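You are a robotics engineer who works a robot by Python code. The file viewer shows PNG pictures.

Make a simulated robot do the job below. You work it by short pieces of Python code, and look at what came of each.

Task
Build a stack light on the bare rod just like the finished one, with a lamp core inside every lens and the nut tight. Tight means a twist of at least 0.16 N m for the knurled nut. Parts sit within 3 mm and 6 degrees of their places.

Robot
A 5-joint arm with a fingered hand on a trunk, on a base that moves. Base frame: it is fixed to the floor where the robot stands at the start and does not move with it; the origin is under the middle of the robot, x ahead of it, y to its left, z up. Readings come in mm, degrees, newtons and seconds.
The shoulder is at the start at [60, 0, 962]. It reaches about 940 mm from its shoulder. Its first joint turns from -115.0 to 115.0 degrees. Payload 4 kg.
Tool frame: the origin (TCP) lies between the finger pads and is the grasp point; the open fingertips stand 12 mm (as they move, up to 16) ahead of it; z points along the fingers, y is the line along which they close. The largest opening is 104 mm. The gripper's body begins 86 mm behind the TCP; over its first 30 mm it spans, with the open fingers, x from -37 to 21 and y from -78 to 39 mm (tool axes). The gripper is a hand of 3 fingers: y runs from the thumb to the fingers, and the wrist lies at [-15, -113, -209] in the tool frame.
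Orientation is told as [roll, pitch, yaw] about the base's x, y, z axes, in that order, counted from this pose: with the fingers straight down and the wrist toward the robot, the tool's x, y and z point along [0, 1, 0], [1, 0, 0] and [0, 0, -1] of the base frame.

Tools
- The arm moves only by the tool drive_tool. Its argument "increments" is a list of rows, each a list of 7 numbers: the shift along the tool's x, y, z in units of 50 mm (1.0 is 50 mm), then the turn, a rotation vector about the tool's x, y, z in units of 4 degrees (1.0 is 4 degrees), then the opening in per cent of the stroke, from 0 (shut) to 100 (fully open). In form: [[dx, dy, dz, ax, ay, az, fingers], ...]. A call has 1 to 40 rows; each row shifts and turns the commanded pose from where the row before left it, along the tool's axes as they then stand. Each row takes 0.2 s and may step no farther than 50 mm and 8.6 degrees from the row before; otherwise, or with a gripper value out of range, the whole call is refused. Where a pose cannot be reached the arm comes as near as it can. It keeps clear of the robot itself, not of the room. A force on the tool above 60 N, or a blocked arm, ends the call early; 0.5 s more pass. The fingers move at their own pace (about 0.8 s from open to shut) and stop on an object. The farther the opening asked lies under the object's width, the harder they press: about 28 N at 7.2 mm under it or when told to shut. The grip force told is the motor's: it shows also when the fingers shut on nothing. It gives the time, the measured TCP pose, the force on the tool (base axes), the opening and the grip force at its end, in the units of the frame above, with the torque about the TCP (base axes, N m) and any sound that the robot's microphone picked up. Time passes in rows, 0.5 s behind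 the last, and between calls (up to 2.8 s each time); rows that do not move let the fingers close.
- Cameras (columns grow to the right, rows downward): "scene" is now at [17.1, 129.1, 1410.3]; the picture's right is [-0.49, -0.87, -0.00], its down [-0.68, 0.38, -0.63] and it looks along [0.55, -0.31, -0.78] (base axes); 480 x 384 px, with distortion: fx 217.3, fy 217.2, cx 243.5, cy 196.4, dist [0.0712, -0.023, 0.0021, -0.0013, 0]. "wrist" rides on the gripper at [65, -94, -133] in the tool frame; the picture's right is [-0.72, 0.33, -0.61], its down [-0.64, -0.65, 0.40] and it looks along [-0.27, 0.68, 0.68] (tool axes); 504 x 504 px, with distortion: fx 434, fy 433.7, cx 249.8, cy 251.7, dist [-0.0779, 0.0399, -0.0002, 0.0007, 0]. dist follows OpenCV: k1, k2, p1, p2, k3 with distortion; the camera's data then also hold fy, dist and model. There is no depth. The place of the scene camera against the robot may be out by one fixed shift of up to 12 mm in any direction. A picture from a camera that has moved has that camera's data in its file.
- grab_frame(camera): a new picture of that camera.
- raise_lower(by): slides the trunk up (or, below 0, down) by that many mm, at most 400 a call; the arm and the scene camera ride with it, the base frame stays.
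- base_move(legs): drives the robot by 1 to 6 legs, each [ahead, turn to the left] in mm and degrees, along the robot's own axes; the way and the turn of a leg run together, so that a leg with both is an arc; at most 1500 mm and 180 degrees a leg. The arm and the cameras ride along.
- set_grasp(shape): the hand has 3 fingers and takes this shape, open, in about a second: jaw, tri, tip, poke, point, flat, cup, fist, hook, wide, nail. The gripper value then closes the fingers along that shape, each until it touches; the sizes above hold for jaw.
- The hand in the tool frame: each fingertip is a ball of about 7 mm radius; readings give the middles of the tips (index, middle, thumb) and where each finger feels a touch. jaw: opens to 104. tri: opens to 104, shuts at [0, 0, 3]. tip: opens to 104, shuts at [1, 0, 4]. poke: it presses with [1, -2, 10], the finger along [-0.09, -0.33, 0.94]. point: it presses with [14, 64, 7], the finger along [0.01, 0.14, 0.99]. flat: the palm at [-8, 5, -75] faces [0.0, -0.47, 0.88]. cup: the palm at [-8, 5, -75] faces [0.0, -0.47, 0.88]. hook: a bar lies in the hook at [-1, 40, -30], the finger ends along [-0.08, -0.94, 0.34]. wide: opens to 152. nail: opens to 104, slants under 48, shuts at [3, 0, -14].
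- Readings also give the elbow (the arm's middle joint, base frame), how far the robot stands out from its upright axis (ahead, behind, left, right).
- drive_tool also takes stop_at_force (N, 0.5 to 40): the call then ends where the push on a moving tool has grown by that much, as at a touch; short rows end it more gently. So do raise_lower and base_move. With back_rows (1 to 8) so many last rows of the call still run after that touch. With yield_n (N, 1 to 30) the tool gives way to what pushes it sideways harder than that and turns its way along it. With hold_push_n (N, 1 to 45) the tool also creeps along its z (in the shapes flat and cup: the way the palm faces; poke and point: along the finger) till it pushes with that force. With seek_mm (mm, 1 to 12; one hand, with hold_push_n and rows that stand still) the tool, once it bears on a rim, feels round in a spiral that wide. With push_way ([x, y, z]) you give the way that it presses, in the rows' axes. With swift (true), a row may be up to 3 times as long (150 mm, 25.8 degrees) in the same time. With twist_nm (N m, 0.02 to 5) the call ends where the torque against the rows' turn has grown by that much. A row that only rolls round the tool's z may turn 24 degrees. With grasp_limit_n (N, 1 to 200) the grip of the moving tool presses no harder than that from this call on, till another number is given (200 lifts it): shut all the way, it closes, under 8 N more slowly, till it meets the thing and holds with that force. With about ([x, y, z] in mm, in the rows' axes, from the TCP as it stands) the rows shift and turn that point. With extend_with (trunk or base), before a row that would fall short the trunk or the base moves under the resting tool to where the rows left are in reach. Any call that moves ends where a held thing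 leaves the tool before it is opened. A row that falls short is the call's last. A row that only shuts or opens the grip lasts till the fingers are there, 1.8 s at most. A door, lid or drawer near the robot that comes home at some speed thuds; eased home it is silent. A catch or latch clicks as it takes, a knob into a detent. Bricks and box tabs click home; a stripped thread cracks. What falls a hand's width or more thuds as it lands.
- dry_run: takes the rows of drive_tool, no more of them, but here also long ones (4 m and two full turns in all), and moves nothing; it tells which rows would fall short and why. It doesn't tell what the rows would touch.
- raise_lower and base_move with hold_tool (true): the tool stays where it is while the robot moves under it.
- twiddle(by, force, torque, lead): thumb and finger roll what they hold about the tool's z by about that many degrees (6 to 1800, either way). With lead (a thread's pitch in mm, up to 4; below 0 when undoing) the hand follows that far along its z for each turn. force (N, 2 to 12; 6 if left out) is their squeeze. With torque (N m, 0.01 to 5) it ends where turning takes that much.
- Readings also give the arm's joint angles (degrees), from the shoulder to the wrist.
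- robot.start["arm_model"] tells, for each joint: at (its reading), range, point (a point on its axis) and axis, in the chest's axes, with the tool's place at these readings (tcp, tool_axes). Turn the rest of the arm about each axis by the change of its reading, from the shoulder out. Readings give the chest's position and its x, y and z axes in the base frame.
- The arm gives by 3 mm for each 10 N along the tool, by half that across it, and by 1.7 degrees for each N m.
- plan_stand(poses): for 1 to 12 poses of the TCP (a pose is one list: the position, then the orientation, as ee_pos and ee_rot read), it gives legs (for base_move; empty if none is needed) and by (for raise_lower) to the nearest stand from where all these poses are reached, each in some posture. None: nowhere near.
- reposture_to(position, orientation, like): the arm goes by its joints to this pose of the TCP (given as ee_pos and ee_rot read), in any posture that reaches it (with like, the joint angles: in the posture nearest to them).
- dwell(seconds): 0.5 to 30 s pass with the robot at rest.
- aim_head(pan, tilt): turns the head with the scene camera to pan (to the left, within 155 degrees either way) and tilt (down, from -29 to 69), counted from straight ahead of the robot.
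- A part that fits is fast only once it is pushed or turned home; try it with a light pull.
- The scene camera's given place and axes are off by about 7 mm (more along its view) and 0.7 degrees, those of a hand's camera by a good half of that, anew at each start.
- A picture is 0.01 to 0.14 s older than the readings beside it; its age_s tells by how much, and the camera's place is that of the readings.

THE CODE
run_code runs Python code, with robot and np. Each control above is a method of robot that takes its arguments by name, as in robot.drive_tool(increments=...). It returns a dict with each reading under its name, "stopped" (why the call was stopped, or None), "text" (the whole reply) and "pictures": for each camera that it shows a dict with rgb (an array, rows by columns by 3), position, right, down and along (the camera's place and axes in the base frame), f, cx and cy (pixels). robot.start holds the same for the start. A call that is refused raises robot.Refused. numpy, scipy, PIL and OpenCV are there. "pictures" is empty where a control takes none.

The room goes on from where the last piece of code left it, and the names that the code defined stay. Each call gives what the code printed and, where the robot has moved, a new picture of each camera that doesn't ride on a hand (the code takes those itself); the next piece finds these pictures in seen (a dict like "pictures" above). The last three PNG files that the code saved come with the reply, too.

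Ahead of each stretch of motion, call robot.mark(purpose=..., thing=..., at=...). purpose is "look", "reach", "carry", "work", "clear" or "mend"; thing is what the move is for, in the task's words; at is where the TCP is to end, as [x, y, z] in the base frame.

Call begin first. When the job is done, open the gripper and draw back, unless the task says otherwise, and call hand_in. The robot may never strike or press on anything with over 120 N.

Request:
begin()

```text
The code runs in /workdir/runs/start0.
t: 0.0
ee_pos: [293.2, -579.2, 1201.7]
ee_rot: [-0.4, 0.0, -68.9]
force: [-0.1, 0.0, 0.1]
torque: [0.02, -0.01, 0.03]
opening: 103.6
finger_force: 0.1
shape: jaw
fingertips: [[5.7, 58.1, 3.0], [-10.6, 58.2, 4.1], [-0.7, -58.9, 2.2]]
joint angles: [69.5, 29.1, 0.0, 38.2, 0.0, 75.8, -0.6]
elbow: [129.9, -187.5, 1238.9]
trunk travel left (down, up): [-475.0, 515.0]
robot x, y, heading: [-0.3, -1.3, 0.1]
stands out: [332.0, 286.0, 326.0, 657.0]
chest position: [-0.1, -1.0, 961.8]
chest axes: [[1.0, 0.0, 0.0], [0.0, 1.0, 0.0001], [0.0, -0.0001, 1.0]]
head pan, tilt: [-29.5, 51.2]
at 0 s; pictures: scene
```

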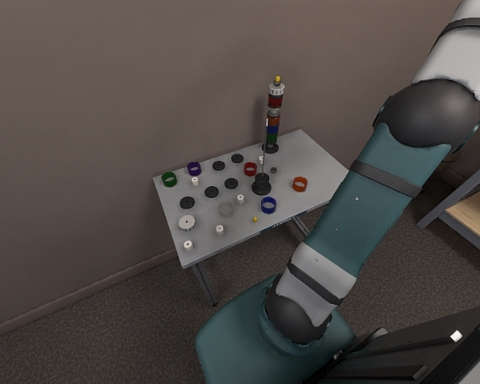

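```python
import numpy as np, cv2, json
from PIL import Image
s=robot.start
for k,v in s.items():
    if k=='pictures':
        for c,p in v.items():
            print(c,{a:(b if a!='rgb' else b.shape) for a,b in p.items()})
    else: print(k,v)
print([m for m in dir(robot) if not m.startswith('_')])
im=s['pictures']['scene']['rgb']
Image.fromarray(im[60:270,140:370]).resize((1150,1050),Image.BICUBIC).save('a.png')
w=robot.grab_frame(camera='wrist')
print(w['text'])
Image.fromarray(w['pictures']['wrist']['rgb']).save('w.png')
```

```text
stopped None
text t: 0.0
ee_pos: [293.2, -579.2, 1201.7]
ee_rot: [-0.4, 0.0, -68.9]
force: [-0.1, 0.0, 0.1]
torque: [0.02, -0.01, 0.03]
opening: 103.6
finger_force: 0.1
shape: jaw
fingertips: [[5.7, 58.1, 3.0], [-10.6, 58.2, 4.1], [-0.7, -58.9, 2.2]]
joint angles: [69.5, 29.1, 0.0, 38.2, 0.0, 75.8, -0.6]
elbow: [129.9, -187.5, 1238.9]
trunk travel left (down, up): [-475.0, 515.0]
robot x, y, heading: [-0.3, -1.3, 0.1]
stands out: [332.0, 286.0, 326.0, 657.0]
chest position: [-0.1, -1.0, 961.8]
chest axes: [[1.0, 0.0, 0.0], [0.0, 1.0, 0.0001], [0.0, -0.0001, 1.0]]
head pan, tilt: [-29.5, 51.2]
t 0.0
ee_pos [293.2, -579.2, 1201.7]
ee_rot [-0.4, 0.0, -68.9]
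force [-0.1, 0.0, 0.1]
torque [0.02, -0.01, 0.03]
opening 103.6
finger_force 0.1
shape jaw
fingertips [[5.7, 58.1, 3.0], [-10.6, 58.2, 4.1], [-0.7, -58.9, 2.2]]
joint angles [69.5, 29.1, 0.0, 38.2, 0.0, 75.8, -0.6]
elbow [129.9, -187.5, 1238.9]
trunk travel left (down, up) [-475.0, 515.0]
robot x, y, heading [-0.3, -1.3, 0.1]
stands out [332.0, 286.0, 326.0, 657.0]
chest position [-0.1, -1.0, 961.8]
chest axes [[1.0, 0.0, 0.0], [0.0, 1.0, 0.0001], [0.0, -0.0001, 1.0]]
head pan, tilt [-29.5, 51.2]
scene {'position': array([  17.1,  129.1, 1410.3]), 'right': array([-4.929e-01, -8.701e-01, -1.000e-04]), 'down': array([-0.6777,  0.3839, -0.6271]), 'along': array([ 0.5457, -0.309 , -0.7789]), 'f': 217.3, 'cx': 243.5, 'cy': 196.4, 'fy': 217.2, 'dist': array([ 0.0712, -0.023 ,  0.0021, -0.0013,  0.    ]), 'model': 'radial', 'age_s': 0.115, 'rgb': (384, 480, 3)}
wrist {'position': array([ 319.9, -467.3, 1334.6]), 'right': array([-0.5511, -0.5603,  0.6183]), 'down': array([-0.8343,  0.3791, -0.4001]), 'along': array([-0.0102, -0.7364, -0.6764]), 'f': 434.0, 'cx': 249.8, 'cy': 251.7, 'fy': 433.7, 'dist': array([-0.0779,  0.0399, -0.0002,  0.0007,  0.    ]), 'model': 'radial', 'age_s': 0.12, 'rgb': (504, 504, 3)}
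arm_model {'at': [69.51, 29.05, 0.0, 38.19, 0.0, 75.75, -0.62], 'range': [[-112.0, 112.0], [-18.0, 155.0], [0.0, 0.0], [2.0, 147.0], [0.0, 0.0], [-115.0, 115.0], [-172.0, 172.0]], 'point': [[60.0, 0.1, -99.9], [60.0, 0.1, 0.1], [77.3, -46.2, 89.1], [129.1, -184.9, 278.6], [160.7, -269.4, 357.0], [238.5, -477.7, 450.3], [253.3, -517.2, 394.4]], 'axis': [[0.0, -0.0001, -1.0], [0.9368, 0.35, 0.0], [0.0, 0.0, 0.0], [0.9368, 0.35, 0.0], [0.0, 0.0, 0.0], [0.9368, 0.35, 0.0], [0.2106, -0.5638, -0.7986]], 'slides': [False, False, False, False, False, False, False], 'tcp': [292.0, -578.7, 240.9], 'tool_axes': [[0.9337, 0.3581, -0.0065], [0.3581, -0.9337, 0.0001], [-0.0061, -0.0024, -1.0]]}
['Refused', 'start']
taken
at 0 s; pictures: a.png, w.png
```

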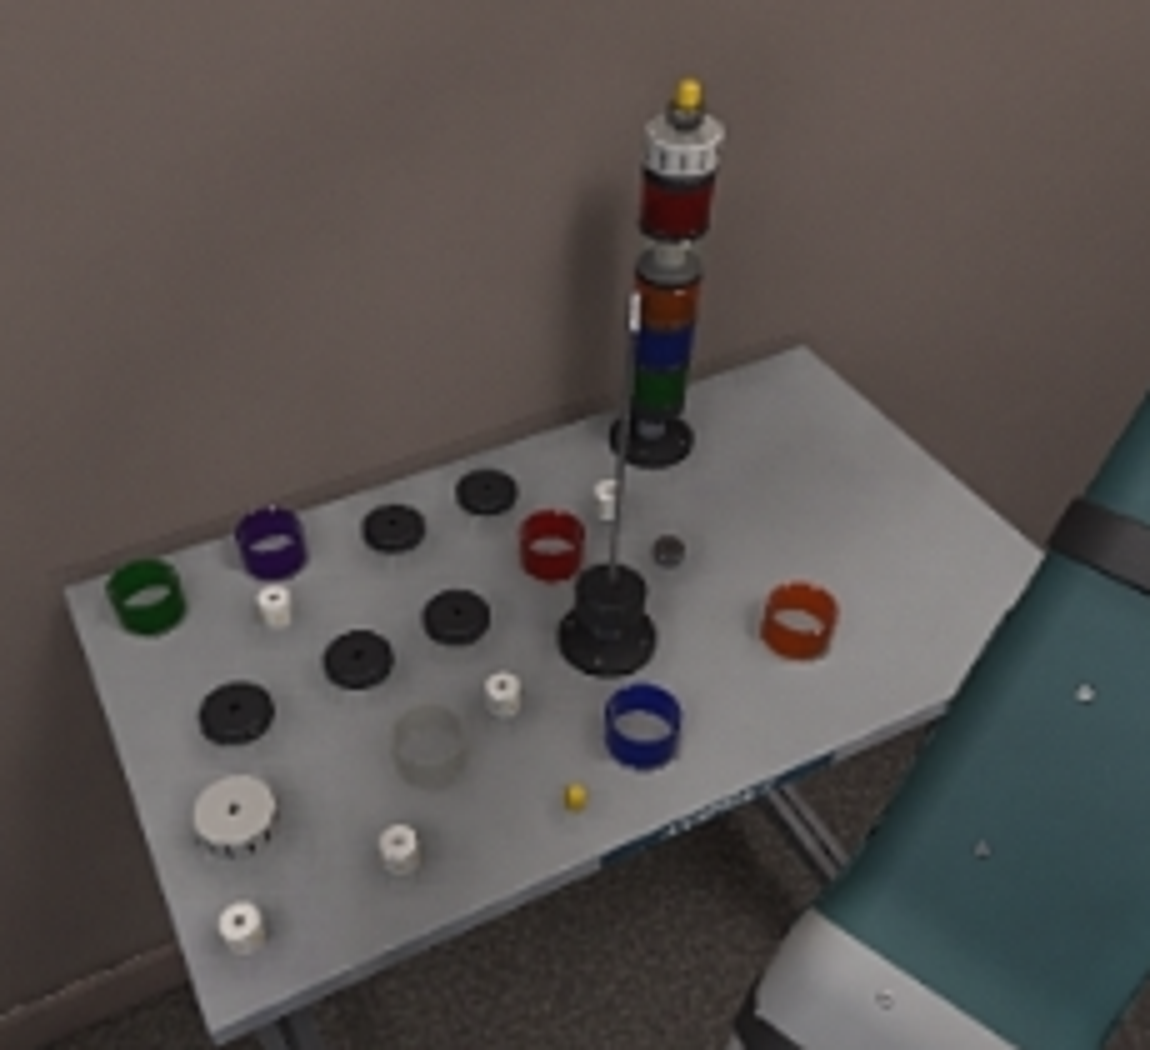

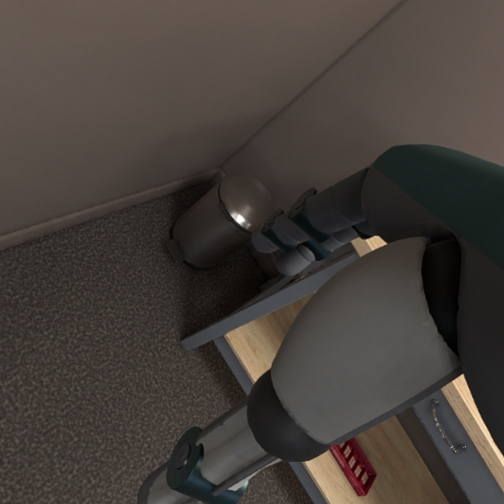

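```python
from scipy.spatial.transform import Rotation as Rot
def avg(cam,n=12):
    acc=[];p=None
    for i in range(n):
        p=robot.grab_frame(camera=cam)['pictures'][cam]
        acc.append(p['rgb'].astype(np.float32))
    q=dict(p); q['rgb']=np.mean(acc,0); q['std']=np.std(acc,0).mean()
    return q
def KD(p): return np.array([[p['f'],0,p['cx']],[0,p['fy'],p['cy']],[0,0,1.]]),np.array(p['dist'],float)
def Rc(p):
    R=np.array([p['right'],p['down'],p['along']],float)
    u,_,vt=np.linalg.svd(R); return u@vt
def proj(p,X):
    X=np.atleast_2d(np.array(X,float)); c=(X-p['position'])@Rc(p).T
    x=c[:,0]/c[:,2]; y=c[:,1]/c[:,2]; k1,k2,p1,p2,k3=p['dist']; r2=x*x+y*y
    f=1+k1*r2+k2*r2*r2+k3*r2**3
    xd=x*f+2*p1*x*y+p2*(r2+2*x*x); yd=y*f+p1*(r2+2*y*y)+2*p2*x*y
    return np.stack([xd*p['f']+p['cx'],yd*p['fy']+p['cy']],1)
def ray(p,uv):
    K,D=KD(p); uv=np.array(uv,float).reshape(-1,1,2)
    n=cv2.undistortPoints(uv,K,D).reshape(-1,2)
    d=np.c_[n,np.ones(len(n))]@Rc(p); return d/np.linalg.norm(d,axis=1)[:,None]
def onz(p,uv,z):
    d=ray(p,uv); t=(z-p['position'][2])/d[:,2]; return p['position']+d*t[:,None]
def crop(p,box,sc,name,gamma=1.0,pts=None,grid=0):
    im=p['rgb'] if isinstance(p,dict) else p
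    x0,y0,x1,y1=box
    a=np.clip(im[y0:y1,x0:x1].astype(np.float32)/255,0,1)**gamma*255
    a=cv2.resize(a,None,fx=sc,fy=sc,interpolation=cv2.INTER_CUBIC)
    a=np.ascontiguousarray(np.clip(a,0,255).astype(np.uint8))
    if grid:
        for x in range((x0//grid+1)*grid,x1,grid):
            X=int((x-x0+.5)*sc); cv2.line(a,(X,0),(X,8),(255,255,0),1); cv2.putText(a,str(x),(X-12,20),0,.4,(255,255,0),1)
        for y in range((y0//grid+1)*grid,y1,grid):
            Y=int((y-y0+.5)*sc); cv2.line(a,(0,Y),(8,Y),(255,255,0),1); cv2.putText(a,str(y),(10,Y+4),0,.4,(255,255,0),1)
    if pts is not None:
        for u,v in pts: cv2.circle(a,(int(round((u-x0+.5)*sc-.5)),int(round((v-y0+.5)*sc-.5))),1,(0,255,255),-1)
    if name: Image.fromarray(a).save(name)
    return a
import time; t=time.time()
S0=avg('scene',16); print(time.time()-t,S0['std'])
print(robot.grab_frame(camera='scene'))
crop(S0,(235,65,315,205),9,'a.png',0.7,grid=10)
crop(S0,(148,145,275,275),9,'b.png',0.7,grid=10)
```

```text
7.17801308631897 0.72915184
{'stopped': None, 'text': 'taken', 'taken': '', 'pictures': {'scene': {'position': array([  17.1,  129.1, 1410.3]), 'right': array([-4.929e-01, -8.701e-01, -1.000e-04]), 'down': array([-0.6777,  0.3839, -0.6271]), 'along': array([ 0.5457, -0.309 , -0.7789]), 'f': 217.3, 'cx': 243.5, 'cy': 196.4, 'fy': 217.2, 'dist': array([ 0.0712, -0.023 ,  0.0021, -0.0013,  0.    ]), 'model': 'radial', 'age_s': 0.115, 'rgb': array([[[107,  95,  88],
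        [107,  95,  88],
        [109,  96,  89],
        ...,
        [183, 177, 175],
        [183, 177, 175],
        [184, 179, 177]],

       [[109,  95,  88],
        [109,  96,  89],
        [108,  95,  88],
        ...,
        [183, 178, 175],
        [185, 180, 178],
        [184, 180, 177]],

       [[109,  94,  87],
        [108,  94,  88],
        [108,  95,  88],
        ...,
        [185, 180, 178],
        [185, 181, 178],
        [185, 181, 178]],

       ...,

       [[ 63,  56,  52],
        [ 49,  43,  40],
        [ 47,  41,  38],
        ...,
        [134, 130, 127],
        [134, 131, 127],
        [134, 132, 128]],

       [[ 55,  49,  45],
        [ 51,  45,  42],
        [ 52,  46,  43],
        ...,
        [135, 131, 128],
        [134, 131, 128],
        [134, 133, 128]],

       [[ 59,  53,  51],
        [ 55,  49,  46],
        [ 60,  54,  50],
        ...,
        [135, 132, 129],
        [135, 131, 128],
        [134, 131, 127]]], shape=(384, 480, 3), dtype=uint8)}}}
at 0 s; pictures: a.png, b.png
```

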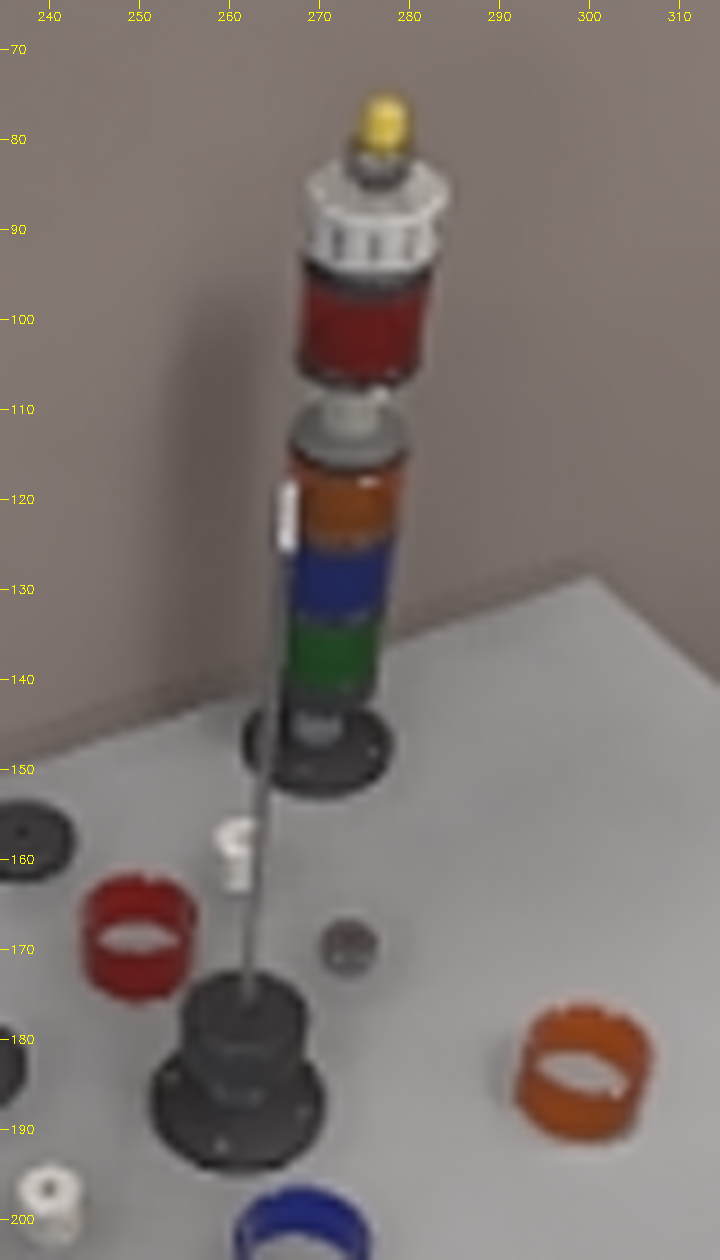

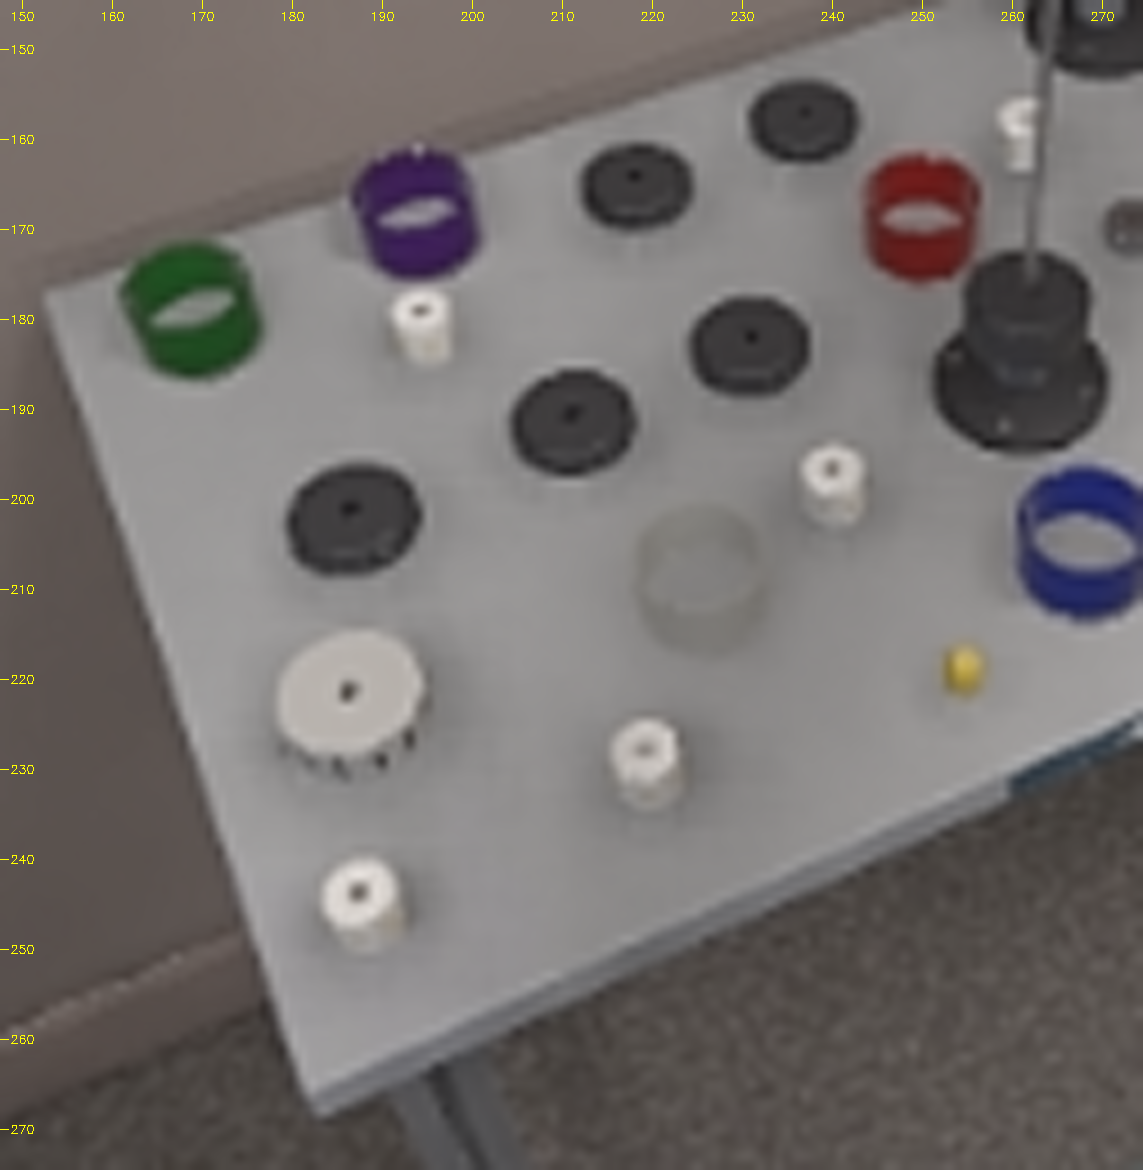

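```python
np.set_printoptions(precision=1,suppress=True,linewidth=160)
crop(S0,(140,180,380,330),5,'a.png',0.6,grid=10)
for z in (500,600,700,750):
    print(z,onz(S0,[(152.5,177),(182.5,266),(300,128.5),(261,187),(269.8,147)],z).tolist())
print(onz(S0,[(213,305),(0,325),(176,252)],0))
```

```text
500 [[1035.7470841947727, 149.97250997009627, 500.0], [453.3059211819293, 178.39602950595423, 500.0], [996.5106485250719, -887.2438137099434, 499.9999999999999], [665.3364640476856, -350.05260191549803, 499.9999999999999], [932.043897393928, -587.4169278745318, 500.0000000000001]]
600 [[923.8447350577001, 147.6795834656366, 600.0], [405.3870020144099, 172.98066869018425, 600.0], [888.9185746455738, -775.5944878053027, 600.0], [594.1251640314617, -297.4158226212546, 600.0], [831.53374718038, -508.70475300091516, 600.0]]
700 [[811.9423859206273, 145.38665696117695, 700.0000000000001], [357.46808284689047, 167.56530787441426, 700.0], [781.3265007660756, -663.9451619006621, 700.0], [522.9138640152379, -244.77904332701112, 700.0], [731.0235969668319, -429.99257812729866, 700.0]]
750 [[755.991211352091, 144.24019370894712, 750.0], [333.50862326313074, 164.85762746652927, 750.0], [727.5304638263265, -608.1204989483418, 750.0], [487.3082140071259, -218.46065367988936, 750.0], [680.7685218600577, -390.6364906904903, 750.0000000000001]]
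[[ 382.4  127.3    0. ]
 [ 879.3 1158.4    0. ]
 [ 808.1  211.4    0. ]]
at 0 s; pictures: a.png
```

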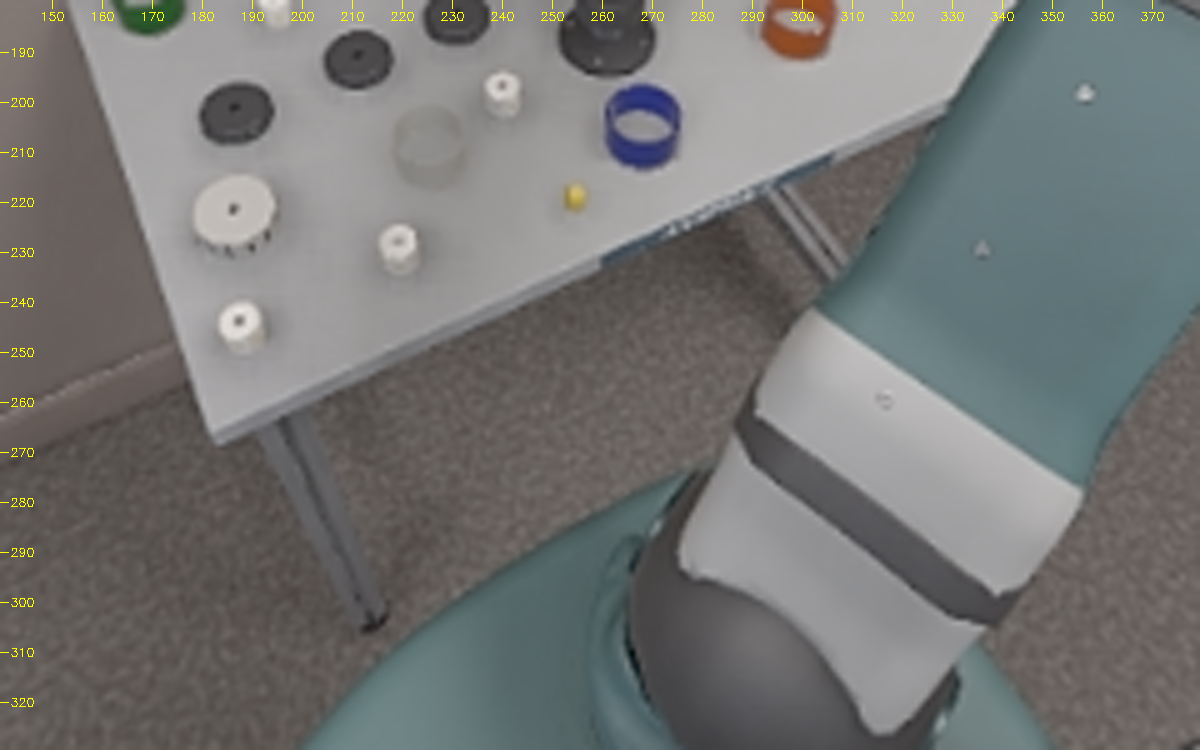

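```python
AM=robot.start['arm_model']
JI=[0,1,3,5,6]
AT=np.array(AM['at'])[JI]; PT=np.array(AM['point'])[JI]; AX=np.array(AM['axis'],float)[JI]; AX/=np.linalg.norm(AX,axis=1)[:,None]
RNG=np.array(AM['range'])[JI]
def orth(R):
    u,_,vt=np.linalg.svd(R); return u@vt
R0m=orth(np.array(AM['tool_axes']).T); P0m=np.array(AM['tcp'])
RDOWN=np.array([[0,1,0],[1,0,0],[0,0,-1.]]).T
def rpy2R(r): return Rot.from_euler('xyz',r,degrees=True).as_matrix()@RDOWN
def R2rpy(R): return Rot.from_matrix(R@RDOWN.T).as_euler('xyz',degrees=True)
ST={'r':robot.start}
def chest(r=None):
    r=r or ST['r']; return np.array(r['chest position'],float),orth(np.array(r['chest axes'],float).T)
def fk(q,ch=None,links=False):
    cp,cR=ch or chest()
    R=np.eye(3);t=np.zeros(3);L=[]
    for i in range(5):
        L.append(cp+cR@(R@PT[i]+t))
        Ri=Rot.from_rotvec(AX[i]*np.radians(q[i]-AT[i])).as_matrix()
        t=R@(PT[i]-Ri@PT[i])+t; R=R@Ri
    p=cp+cR@(R@P0m+t); Rt=cR@R@R0m
    return (p,Rt,L) if links else (p,Rt)
from scipy.optimize import least_squares
def ik(p,up_t,q0=None,ch=None,pt=(0,0,0)):
    # point pt (tool frame) at p, tool-frame vector up_t points to base +z
    up_t=np.array(up_t,float);up_t/=np.linalg.norm(up_t); pt=np.array(pt,float)
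    if q0 is None: q0=np.array([-np.degrees(np.arctan2(p[1],p[0]-60)),20,90,30,0])
    def f(q):
        P,R=fk(q,ch); return np.r_[P+R@pt-p,(R@up_t-[0,0,1])*300]
    s=least_squares(f,np.clip(q0,RNG[:,0]+.01,RNG[:,1]-.01),bounds=(RNG[:,0],RNG[:,1]))
    return s.x,np.linalg.norm(s.fun)
def UP(al,be=0):
    # hand tilted by al about its y: the upright runs along +x (al>0) side of the hand
    a,b=np.radians(al),np.radians(be); return np.array([np.sin(a)*np.cos(b),np.sin(b),-np.cos(a)*np.cos(b)])
def pose(r=None):
    r=r or ST['r']; return np.array(r['ee_pos'],float),rpy2R(r['ee_rot'])
def qnow(r=None):
    r=r or ST['r']; return np.array(r['joint angles'])[JI]
np.set_printoptions(precision=2,suppress=True,linewidth=160)
print(fk(qnow()),pose())
zt=730
print('rodtip', [ (z,proj(S0,[*onz(S0,[(261,187)],zt+4)[0][:2],z])[0]) for z in (1000,1030,1060)])
print('model top', [ (z,proj(S0,[*onz(S0,[(269.8,147)],zt+4)[0][:2],z])[0]) for z in (1000,1030,1060,1090)])
for al in (-60,-45,-30,0,30,45,60):
    for z in (780,1060):
        q,e=ik(np.array([500,-230,z]),UP(al)); P,R,L=fk(q,links=True)
        print(al,z,q,round(e,2),'rpy',R2rpy(R),'cam',R@[65,-94,-133],'wrist',L[3]-P)
```

```text
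(array([ 292.02, -579.7 , 1201.93]), array([[ 0.93,  0.36, -0.01],
       [ 0.36, -0.93, -0.  ],
       [-0.01, -0.  , -1.  ]])) (array([ 293.2, -579.2, 1201.7]), array([[ 0.93,  0.36, -0.01],
       [ 0.36, -0.93, -0.  ],
       [-0.01,  0.  , -1.  ]]))
rodtip [(1000, array([266.32, 131.56])), (1030, array([267.15, 123.05])), (1060, array([268.04, 113.89]))]
model top [(1000, array([276.47,  91.49])), (1030, array([277.45,  83.35])), (1060, array([278.5 ,  74.69])), (1090, array([279.61,  65.47]))]
-60 780 [ 24.21  28.67 142.04 -57.19 -70.84] 0.0 rpy [-60.    -0.    24.76] cam [-147.21   94.73   10.21] wrist [-175.79  110.23  117.72]
-60 1060 [ 24.21 -13.88 130.01  -2.6  -70.84] 0.0 rpy [-60.    -0.    24.76] cam [-147.21   94.73   10.21] wrist [-175.79  110.23  117.72]
-45 780 [ 24.9   22.68 137.83 -36.15 -58.96] 0.0 rpy [-45.    -0.    18.28] cam [-133.17  103.45   48.08] wrist [-150.81   94.81  158.67]
-45 1060 [ 24.9  -10.96 120.52  14.81 -58.96] 0.0 rpy [-45.    -0.    18.28] cam [-133.18  103.45   48.08] wrist [-150.81   94.8   158.67]
-30 780 [ 25.93  20.58 132.01 -18.84 -43.81] 0.0 rpy [-30.    -0.     7.64] cam [-109.48  109.21   82.68] wrist [-124.62   75.68  188.82]
-30 1060 [ 25.93  -6.57 111.37  28.94 -43.81] 0.0 rpy [-30.     0.     7.64] cam [-109.49  109.21   82.68] wrist [-124.62   75.67  188.82]
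0 780 [ 29.25  21.01 125.71  -3.72  -0.  ] 0.0 rpy [  0.    -0.   -29.25] cam [-50.26 102.64 133.  ] wrist [-106.39   42.2   209.31]
0 1060 [ 29.24  -1.7  103.    41.68  -0.  ] 0.0 rpy [  0.     0.   -29.25] cam [-50.26 102.64 133.  ] wrist [-106.39   42.2   209.31]
30 780 [ 31.59  21.51 134.93 -22.69  43.81] 0.0 rpy [ 30.     0.   -65.16] cam [-48.75  81.02 147.68] wrist [-154.55   53.44  173.71]
30 1060 [ 31.59  -8.74 115.96  26.53  43.81] 0.0 rpy [ 30.     0.   -65.16] cam [-48.75  81.02 147.68] wrist [-154.55   53.44  173.71]
45 780 [ 31.91  25.54 140.25 -41.42  58.96] 0.0 rpy [ 45.     0.   -75.09] cam [-70.65  78.47 140.01] wrist [-182.59   68.74  137.31]
45 1060 [ 31.91 -12.65 125.61  11.42  58.96] 0.0 rpy [ 45.     0.   -75.09] cam [-70.65  78.47 140.01] wrist [-182.59   68.74  137.31]
60 780 [ 31.94  33.72 142.9  -63.09  70.84] 0.0 rpy [ 60.    -0.   -80.92] cam [-96.48  79.77 122.79] wrist [-204.42   82.15   91.55]
60 1060 [ 31.94 -14.12 134.76  -7.11  70.84] 0.0 rpy [ 60.    -0.   -80.92] cam [-96.48  79.77 122.79] wrist [-204.42   82.15   91.55]
at 0 s; pictures: none, as the robot has not moved
```

```python
PIX={'green':(168.8,179,17),'purple':(193.7,168.3,17),'red':(249.8,168.7,17),'orange':(299.5,183.8,17),'blue':(268,205,17),'clear':(225.5,209,17),
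'd1':(186.8,202.2,5),'d2':(211.2,191.5,5),'d3':(230.8,183,5),'d4':(218.2,165.2,5),'d5':(236.8,158,5),
'c1':(187.5,243.6,33),'c2':(219.2,227.8,33),'c3':(240,196.5,33),'c4':(194.2,179,33),'c5':(261.2,157.5,33),
'cap':(186.2,221.3,25),'nut':(273.2,169.8,8),'yel':(254.7,219,10),'rod':(261,187.2,4),'model':(269.8,147.3,4)}
OBJ={k:onz(S0,[v[:2]],zt+v[2])[0] for k,v in PIX.items()}
for k,v in OBJ.items(): print(k,v,'r',np.hypot(v[0]-60,v[1]).round(),'az',np.degrees(np.arctan2(v[1],v[0]-60)).round())
W0=w['pictures']['wrist']
Pn,Rn=pose()
CAMp=Rn.T@(W0['position']-Pn); CAMR=Rc(W0)@Rn
print(CAMp,CAMR)
def wcam(P,R):
    d=dict(W0); d['position']=P+R@CAMp; M=CAMR@R.T; d['right'],d['down'],d['along']=M; return d
def preview(P,R):
    c=wcam(P,R); a=(W0['rgb']*0.7).astype(np.uint8).copy()
    for k,v in OBJ.items():
        if (v-c['position'])@c['along']<50: continue
        u=proj(c,v)[0]
        if np.abs(u).max()<1000:
            cv2.circle(a,tuple(int(x) for x in u),4,(255,255,0),-1); cv2.putText(a,k,(int(u[0])+4,int(u[1])),0,.4,(0,255,0),1)
    for k,h in(('rod',1045),('model',1055)):
        pts=proj(c,[[*OBJ[k][:2],z] for z in np.linspace(zt,h,20)])
        for u in pts:
            if np.abs(u).max()<1000: cv2.circle(a,tuple(int(x) for x in u),2,(255,0,0),-1)
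    return a
ims=[]
for p,al in (([450,-400,1130],0),([470,-330,1120],0),([430,-200,1100],0),([420,-100,1000],0),([400,0,920],0),([420,-60,880],20)):
    q,e=ik(np.array(p,float),UP(al)); P,R=fk(q); ims.append(preview(P,R))
Image.fromarray(np.vstack([np.hstack(ims[:3]),np.hstack(ims[3:])])).save('a.png')
```

```text
green [715.53  89.72 747.  ] r 662.0 az 8.0
purple [725.4  -23.06 747.  ] r 666.0 az -2.0
red [ 603.39 -234.55  747.  ] r 592.0 az -23.0
orange [ 426.54 -366.36  747.  ] r 518.0 az -45.0
blue [ 399.53 -194.31  747.  ] r 391.0 az -30.0
clear [462.34 -45.67 747.  ] r 405.0 az -6.0
d1 [573.71  66.99 735.  ] r 518.0 az 7.0
d2 [577.03 -37.46 735.  ] r 518.0 az -4.0
d3 [ 579.34 -128.06  735.  ] r 535.0 az -14.0
d4 [ 703.35 -128.72  735.  ] r 656.0 az -11.0
d5 [ 704.88 -224.7   735.  ] r 683.0 az -19.0
c1 [389.5 126.  763. ] r 353.0 az 21.0
c2 [391.68  12.36 763.  ] r 332.0 az 2.0
c3 [ 476.76 -115.82  763.  ] r 433.0 az -16.0
c4 [648.73   1.92 763.  ] r 589.0 az 0.0
c5 [ 625.64 -306.31  763.  ] r 643.0 az -28.0
cap [477.77 100.14 755.  ] r 430.0 az 13.0
nut [ 554.54 -325.47  738.  ] r 592.0 az -33.0
yel [ 374.39 -120.21  740.  ] r 337.0 az -21.0
rod [ 497.77 -226.29  734.  ] r 493.0 az -27.0
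model [ 694.95 -401.96  734.  ] r 751.0 az -32.0
[  64.26  -94.79 -133.35] [[-0.72  0.32 -0.61]
 [-0.64 -0.65  0.4 ]
 [-0.27  0.68  0.68]]
at 0 s; pictures: a.png
```

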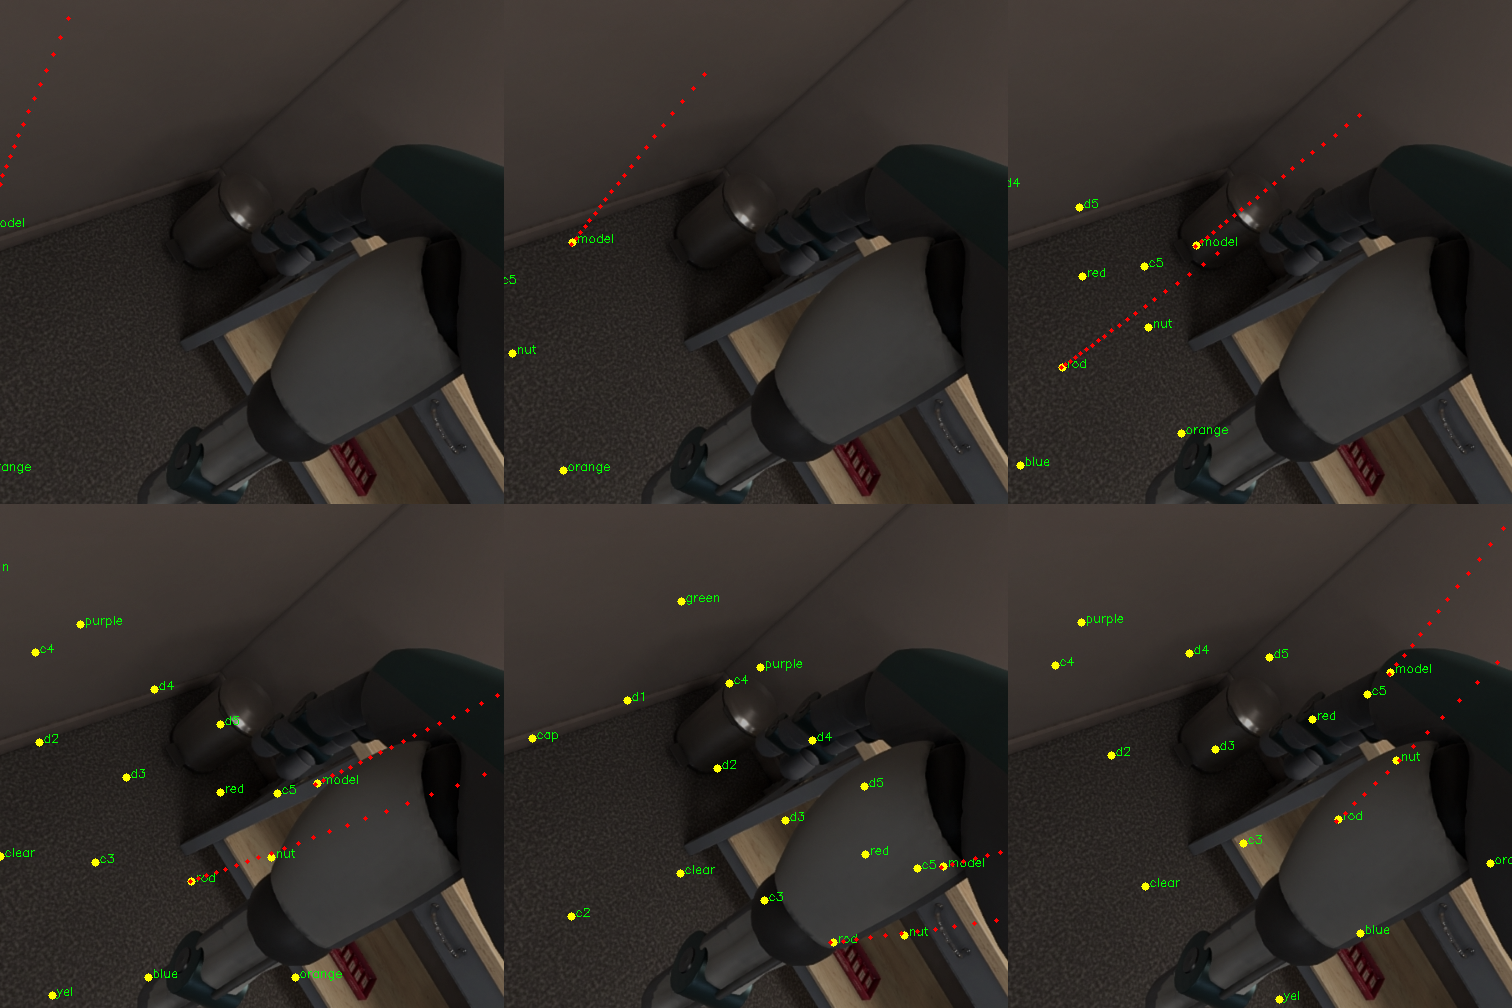

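```python
from scipy.interpolate import PchipInterpolator
import pickle
CMD={'P':pose()[0],'R':pose()[1]}
LOG=[]
def upd(r,show=True):
    ST['r']=r; LOG.append({k:v for k,v in r.items() if k!='pictures'})
    if show:
        print('t',r['t'],'stop',r['stopped'],'pos',r['ee_pos'],'rot',r['ee_rot'],'F',r['force'],'T',r['torque'],'open',r['opening'],'grip',r['finger_force'])
        std=('t','ee_pos','ee_rot','force','torque','opening','finger_force','shape','joint angles','elbow','trunk travel left (down, up)','robot x, y, heading','stands out','chest position','chest axes','head pan, tilt')
        for l in r['text'].split('\n'):
            if l.split(':')[0] not in std: print('   ',l)
    return r
def tilt_of(R):
    u=R.T@[0,0,1.]; return np.degrees(np.arctan2(u[0],-u[2])),np.degrees(np.arcsin(u[1]))
def feas(p,al,be=0,q0=None,pt=(0,0,0)):
    q,e=ik(np.array(p,float),UP(al,be),q0,pt=pt)
    if e>0.5: print('IK miss',p,al,be,e,q)
    P,R=fk(q); return P,R,q
def path(wps,start=None,v=42,w=7,acc=14,pt=(0,0,0),smooth=True):
    # wps: (x,y,z,al,be,open[,vmax]) for the tool point pt; returns list of (P,R,open)
    P,R=start if start is not None else (CMD['P'],CMD['R'])
    pt=np.array(pt,float)
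    W=[np.r_[P+R@pt,tilt_of(R),CMD.get('o',100)]]+[np.array(x[:6],float) for x in wps]
    vm=[x[6] if len(x)>6 else v for x in wps]
    W=np.array(W)
    d=np.maximum(np.linalg.norm(np.diff(W[:,:3],axis=0),axis=1),np.maximum(np.abs(np.diff(W[:,3:5],axis=0)).max(1)*v/w*1.6,1e-3))
    s=np.r_[0,np.cumsum(d)]
    ss=np.linspace(0,s[-1],800)
    X=PchipInterpolator(s,W)(ss) if smooth else np.stack([np.interp(ss,s,W[:,i]) for i in range(6)],1)
    dl=np.maximum(np.linalg.norm(np.diff(X[:,:3],axis=0),axis=1),np.abs(np.diff(X[:,3:5],axis=0)).max(1)*v/w*1.6)+1e-7
    vl=np.array([vm[min(np.searchsorted(s,x,side='right')-1,len(vm)-1)] for x in ss],float)
    vl[0]=vl[-1]=min(acc/2,vl[0],vl[-1])
    for i in range(1,800): vl[i]=min(vl[i],np.sqrt(vl[i-1]**2+2*acc*dl[i-1]))
    for i in range(798,-1,-1): vl[i]=min(vl[i],np.sqrt(vl[i+1]**2+2*acc*dl[i]))
    T=np.r_[0,np.cumsum(dl/(.5*(vl[1:]+vl[:-1])))]
    n=max(1,int(np.ceil(T[-1]-1e-6))); out=[];q=None
    for tt in np.linspace(0,T[-1],n+1)[1:]:
        x=np.array([np.interp(tt,T,X[:,i]) for i in range(6)])
        Pp,Rr,q=feas(x[:3],x[3],x[4],q,pt); out.append((Pp,Rr,float(np.clip(x[5],0,100))))
    return out
def torows(ps,start=None):
    P,R=start if start is not None else (CMD['P'],CMD['R']); rows=[]
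    for Pn,Rn,o in ps:
        d=R.T@(Pn-P)/50; a=Rot.from_matrix(R.T@Rn).as_rotvec(degrees=True)/4
        k=int(np.ceil(max(np.linalg.norm(d)/0.995,np.linalg.norm(a)*4/8.5,1e-6)))
        for j in range(k):
            Pk=P+(Pn-P)/(k-j); rows.append([*map(float,R.T@(Pk-P)/50),*map(float,a/k),float(o)])
            R=R@Rot.from_rotvec(a/k*4,degrees=True).as_matrix(); P=Pk
    return rows
def run(ps,show=True,**kw):
    rows=torows(ps); assert len(rows)<=40,len(rows)
    r=robot.drive_tool(increments=rows,**kw); upd(r,show)
    CMD['P'],CMD['R'],CMD['o']=ps[-1]
    P,R=pose()
    if show: print('   rows',len(rows),'err',P-CMD['P'],Rot.from_matrix(R@CMD['R'].T).as_rotvec(degrees=True),'chest',r['chest position'],'q',qnow())
    return r
PICS={}
def shot(name,n=4,scene=False):
    p=avg('wrist',n); p['pose']=pose(); p['q']=qnow(); p['r']=LOG[-1] if LOG else None; PICS[name]=p
    if scene:
        s=avg('scene',n); s['pose']=pose(); PICS['S'+name]=s
    return p
ps=path([(410,-480,1170,0,0,100),(470,-330,1135,0,0,100)])
print(robot.dry_run(increments=torows(ps))['text'])
robot.mark(purpose='look',thing='finished stack light',at=[470,-330,1135])
run(ps)
p=shot('A',6)
crop(p,(0,0,504,504),2,'a.png',0.7,grid=50)
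```

```text
every row is in reach
fingertips at the last pose, as now bent (base frame): [[517.0, -363.0, 1133.0], [507.0, -377.0, 1132.0], [424.0, -292.0, 1134.0]]
t 2.5 stop None pos [468.6, -330.0, 1135.8] rot [-0.2, -0.2, -40.5] F [0.4, -0.5, 0.4] T [-0.02, -0.04, 0.0] open 103.6 grip 0.0
    fingertips: [[5.7, 58.1, 3.0], [-10.6, 58.2, 4.1], [-0.7, -58.9, 2.2]]
    joints allow a turn about the tool's z of: [0.0, 0.0]
   rows 10 err [-1.4  0.   0.8] [-0.28 -0.02 -0.11] chest [-0.2, -0.8, 961.8] q [40.6  3.5 85.1 54.3 -0.3]
at 2 s; pictures: scene, a.png
```

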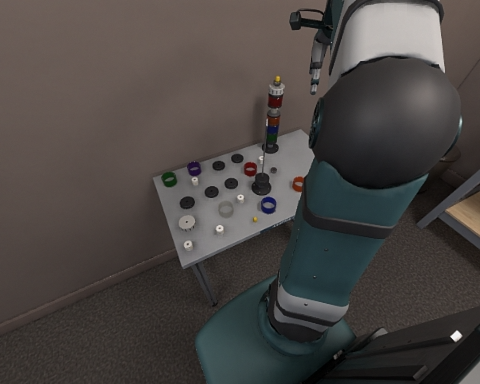

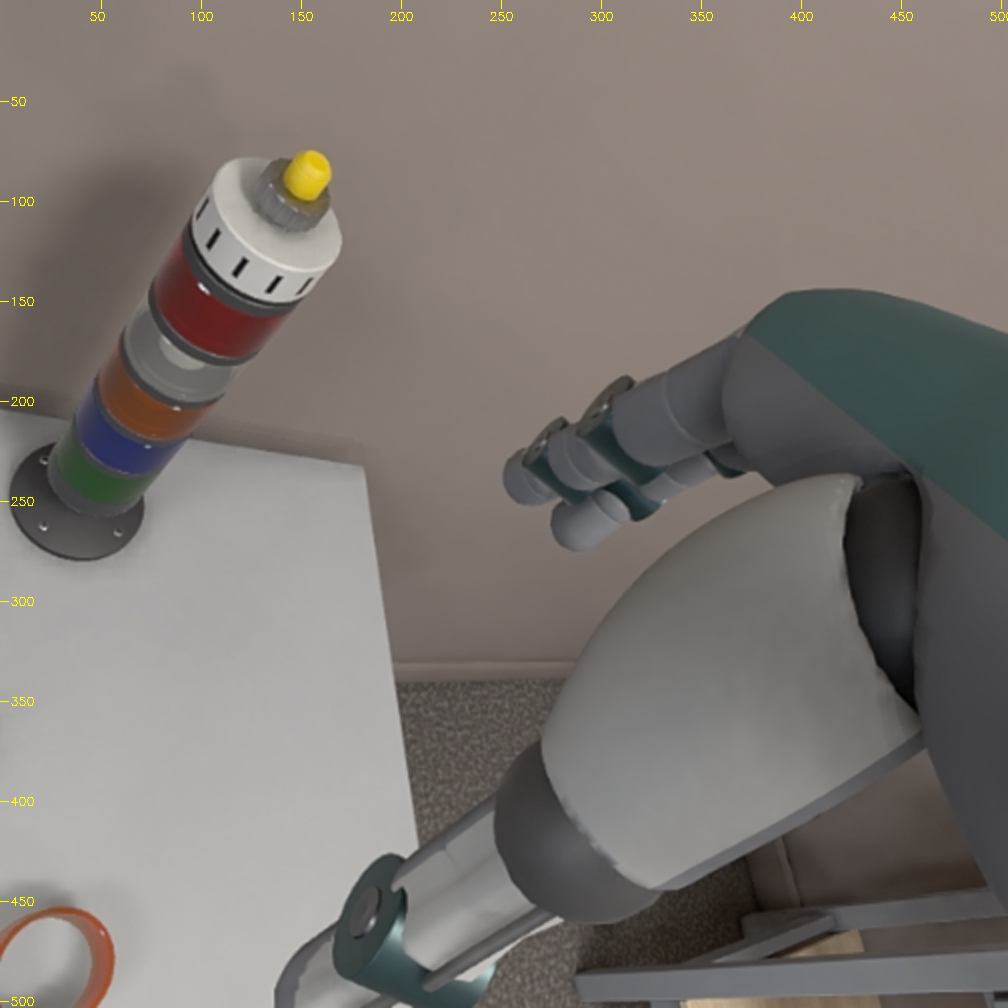

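```python
def tri(obs):
    A=np.zeros((3,3));b=np.zeros(3);rs=[]
    for p,uv in obs:
        d=ray(p,[uv])[0];M=np.eye(3)-np.outer(d,d);A+=M;b+=M@p['position'];rs.append((M,p['position']))
    X=np.linalg.solve(A,b); return X,np.array([np.linalg.norm(M@(X-o)) for M,o in rs])
A=PICS['A']
print('corner',tri([(S0,(300.3,128.5)),(A,(181,232.5))]))
print('yel',tri([(S0,(277.6,78.2)),(A,(153.5,86.5))]))
print('base',tri([(S0,(269.8,147.3)),(A,(38,248))]))
crop(A,(0,60,200,290),5,'b.png',0.7,grid=20)
ps=path([(445,-235,1120,0,0,100)])
robot.mark(purpose='look',thing='bare rod',at=[445,-235,1120])
run(ps)
p=shot('B',6,True)
crop(p,(0,0,504,504),2,'a.png',0.7,grid=50)
```

```text
corner (array([ 711.87, -578.36,  768.22]), array([11.07, 11.07]))
yel (array([ 642.73, -351.06, 1081.87]), array([6.55, 6.55]))
base (array([ 665.69, -366.  ,  771.6 ]), array([10.39, 10.39]))
t 4.0 stop None pos [445.5, -236.4, 1121.9] rot [-0.1, 0.0, -33.3] F [0.5, 0.0, 0.2] T [0.02, 0.03, 0.01] open 103.6 grip 0.0
    fingertips: [[5.7, 58.1, 3.0], [-10.6, 58.2, 4.1], [-0.7, -58.9, 2.2]]
    joints allow a turn about the tool's z of: [0.0, 0.0]
   rows 5 err [ 0.5 -1.4  1.9] [-0.08  0.05 -0.06] chest [-0.1, -0.9, 961.8] q [ 33.4  -9.4 100.9  51.5  -0.1]
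at 4 s; pictures: scene, b.png, a.png
```

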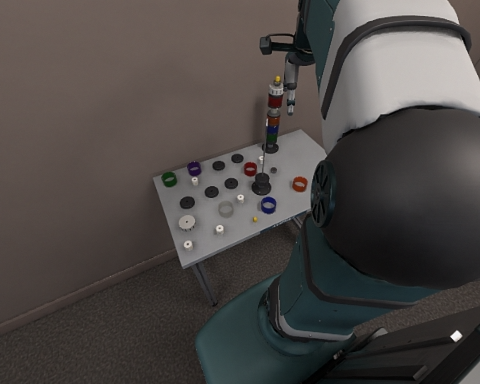

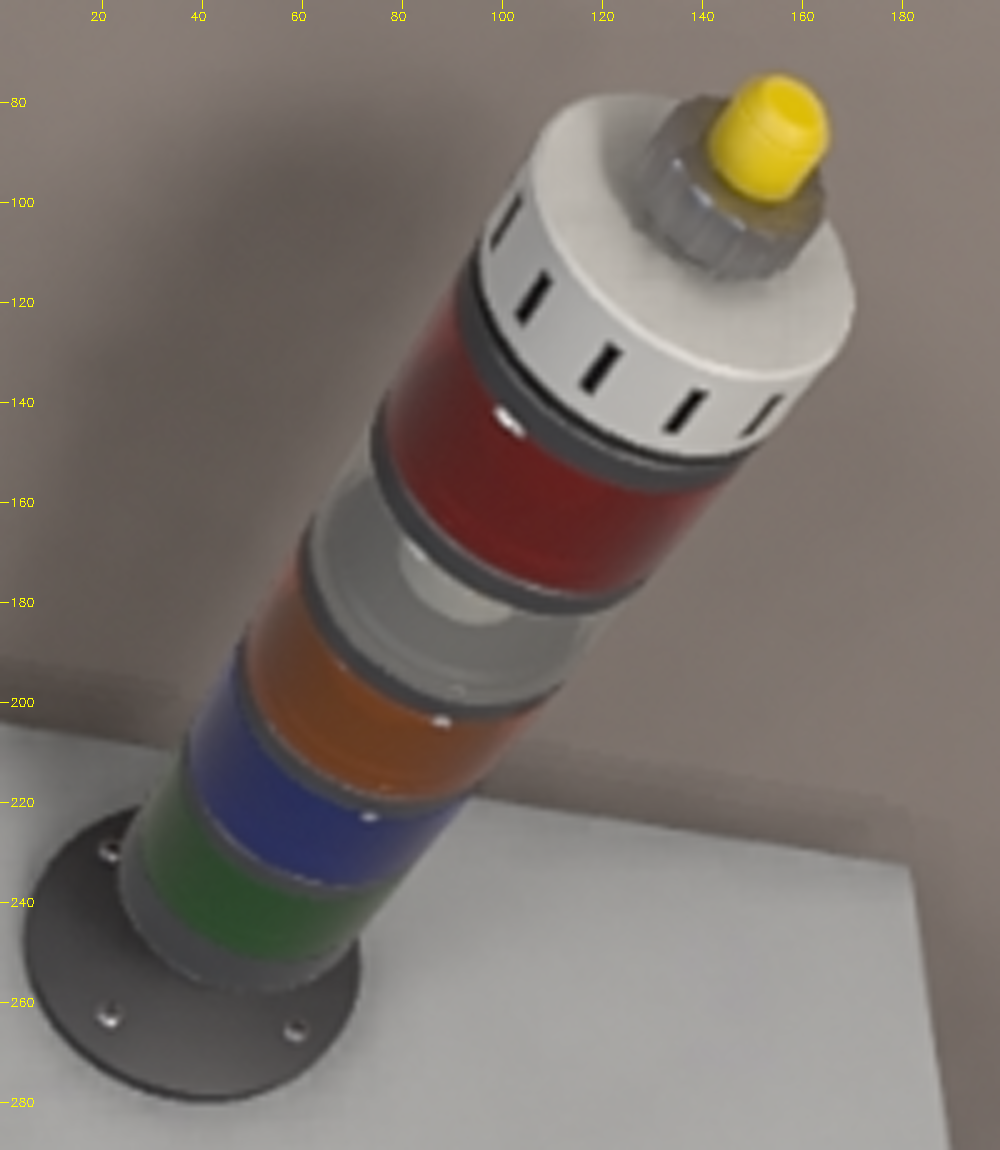

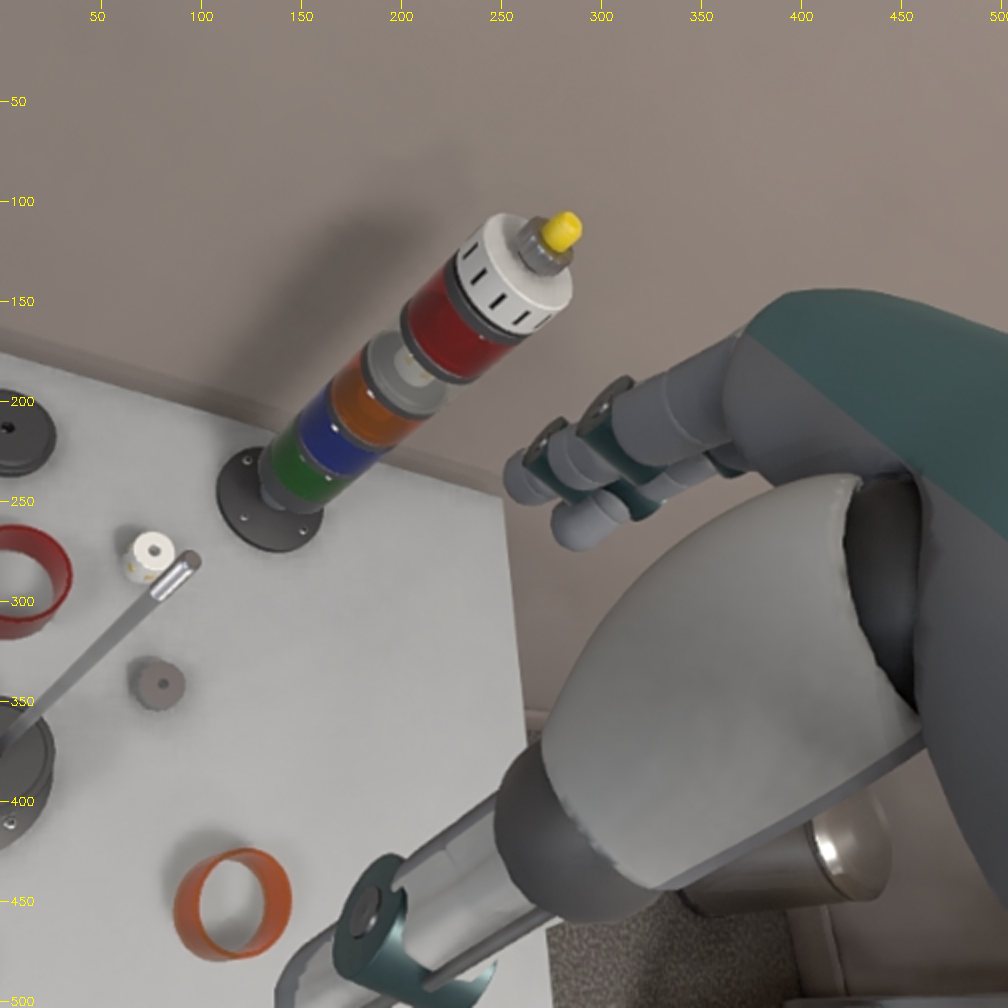

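```python
B=PICS['B']
print('corner',tri([(A,(181,232.5)),(B,(250.5,248.5))]))
print('yel',tri([(A,(153.5,86.5)),(B,(280.5,115.5))]))
print('tip',tri([(S0,(266.7,118.5)),(B,(95,279))]))
crop(B,(0,180,130,380),6,'b.png',0.7,grid=20)
ps=path([(415,-160,1105,0,0,100)])
robot.mark(purpose='reach',thing='lamp core',at=[455,-103,785])
run(ps)
p=shot('C',6,True)
crop(p,(0,0,504,504),2,'a.png',0.7,grid=50)
```

```text
corner (array([ 731.69, -588.21,  740.42]), array([1.43, 1.43]))
yel (array([ 679.07, -367.15, 1054.44]), array([1.29, 1.29]))
tip (array([ 484.7 , -205.52, 1059.27]), array([6.32, 6.32]))
IK miss [ 420.01 -172.53 1107.51] 3.628106364229834e-15 -2.711359767147056e-16 1.2367774143153425 [ 27.66 -18.   110.65  50.48  -0.02]
IK miss [ 415. -160. 1105.] 0.0 0.0 9.279982748331005 [ 26.32 -18.   110.71  51.32  -0.18]
t 5.4 stop None pos [422.8, -162.8, 1106.5] rot [-0.3, 0.9, -26.2] F [0.4, 0.1, 0.2] T [0.0, -0.02, -0.02] open 103.6 grip 0.1
    fingertips: [[5.7, 58.1, 3.0], [-10.6, 58.2, 4.1], [-0.7, -58.9, 2.2]]
    joints allow a turn about the tool's z of: [0.0, 0.0]
   rows 4 err [0.97 0.26 1.07] [-0.23 -0.04 -0.02] chest [-0.0, -0.9, 961.8] q [ 26.4 -17.9 110.5  51.4  -0.3]
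at 5 s; pictures: scene, b.png, a.png
```

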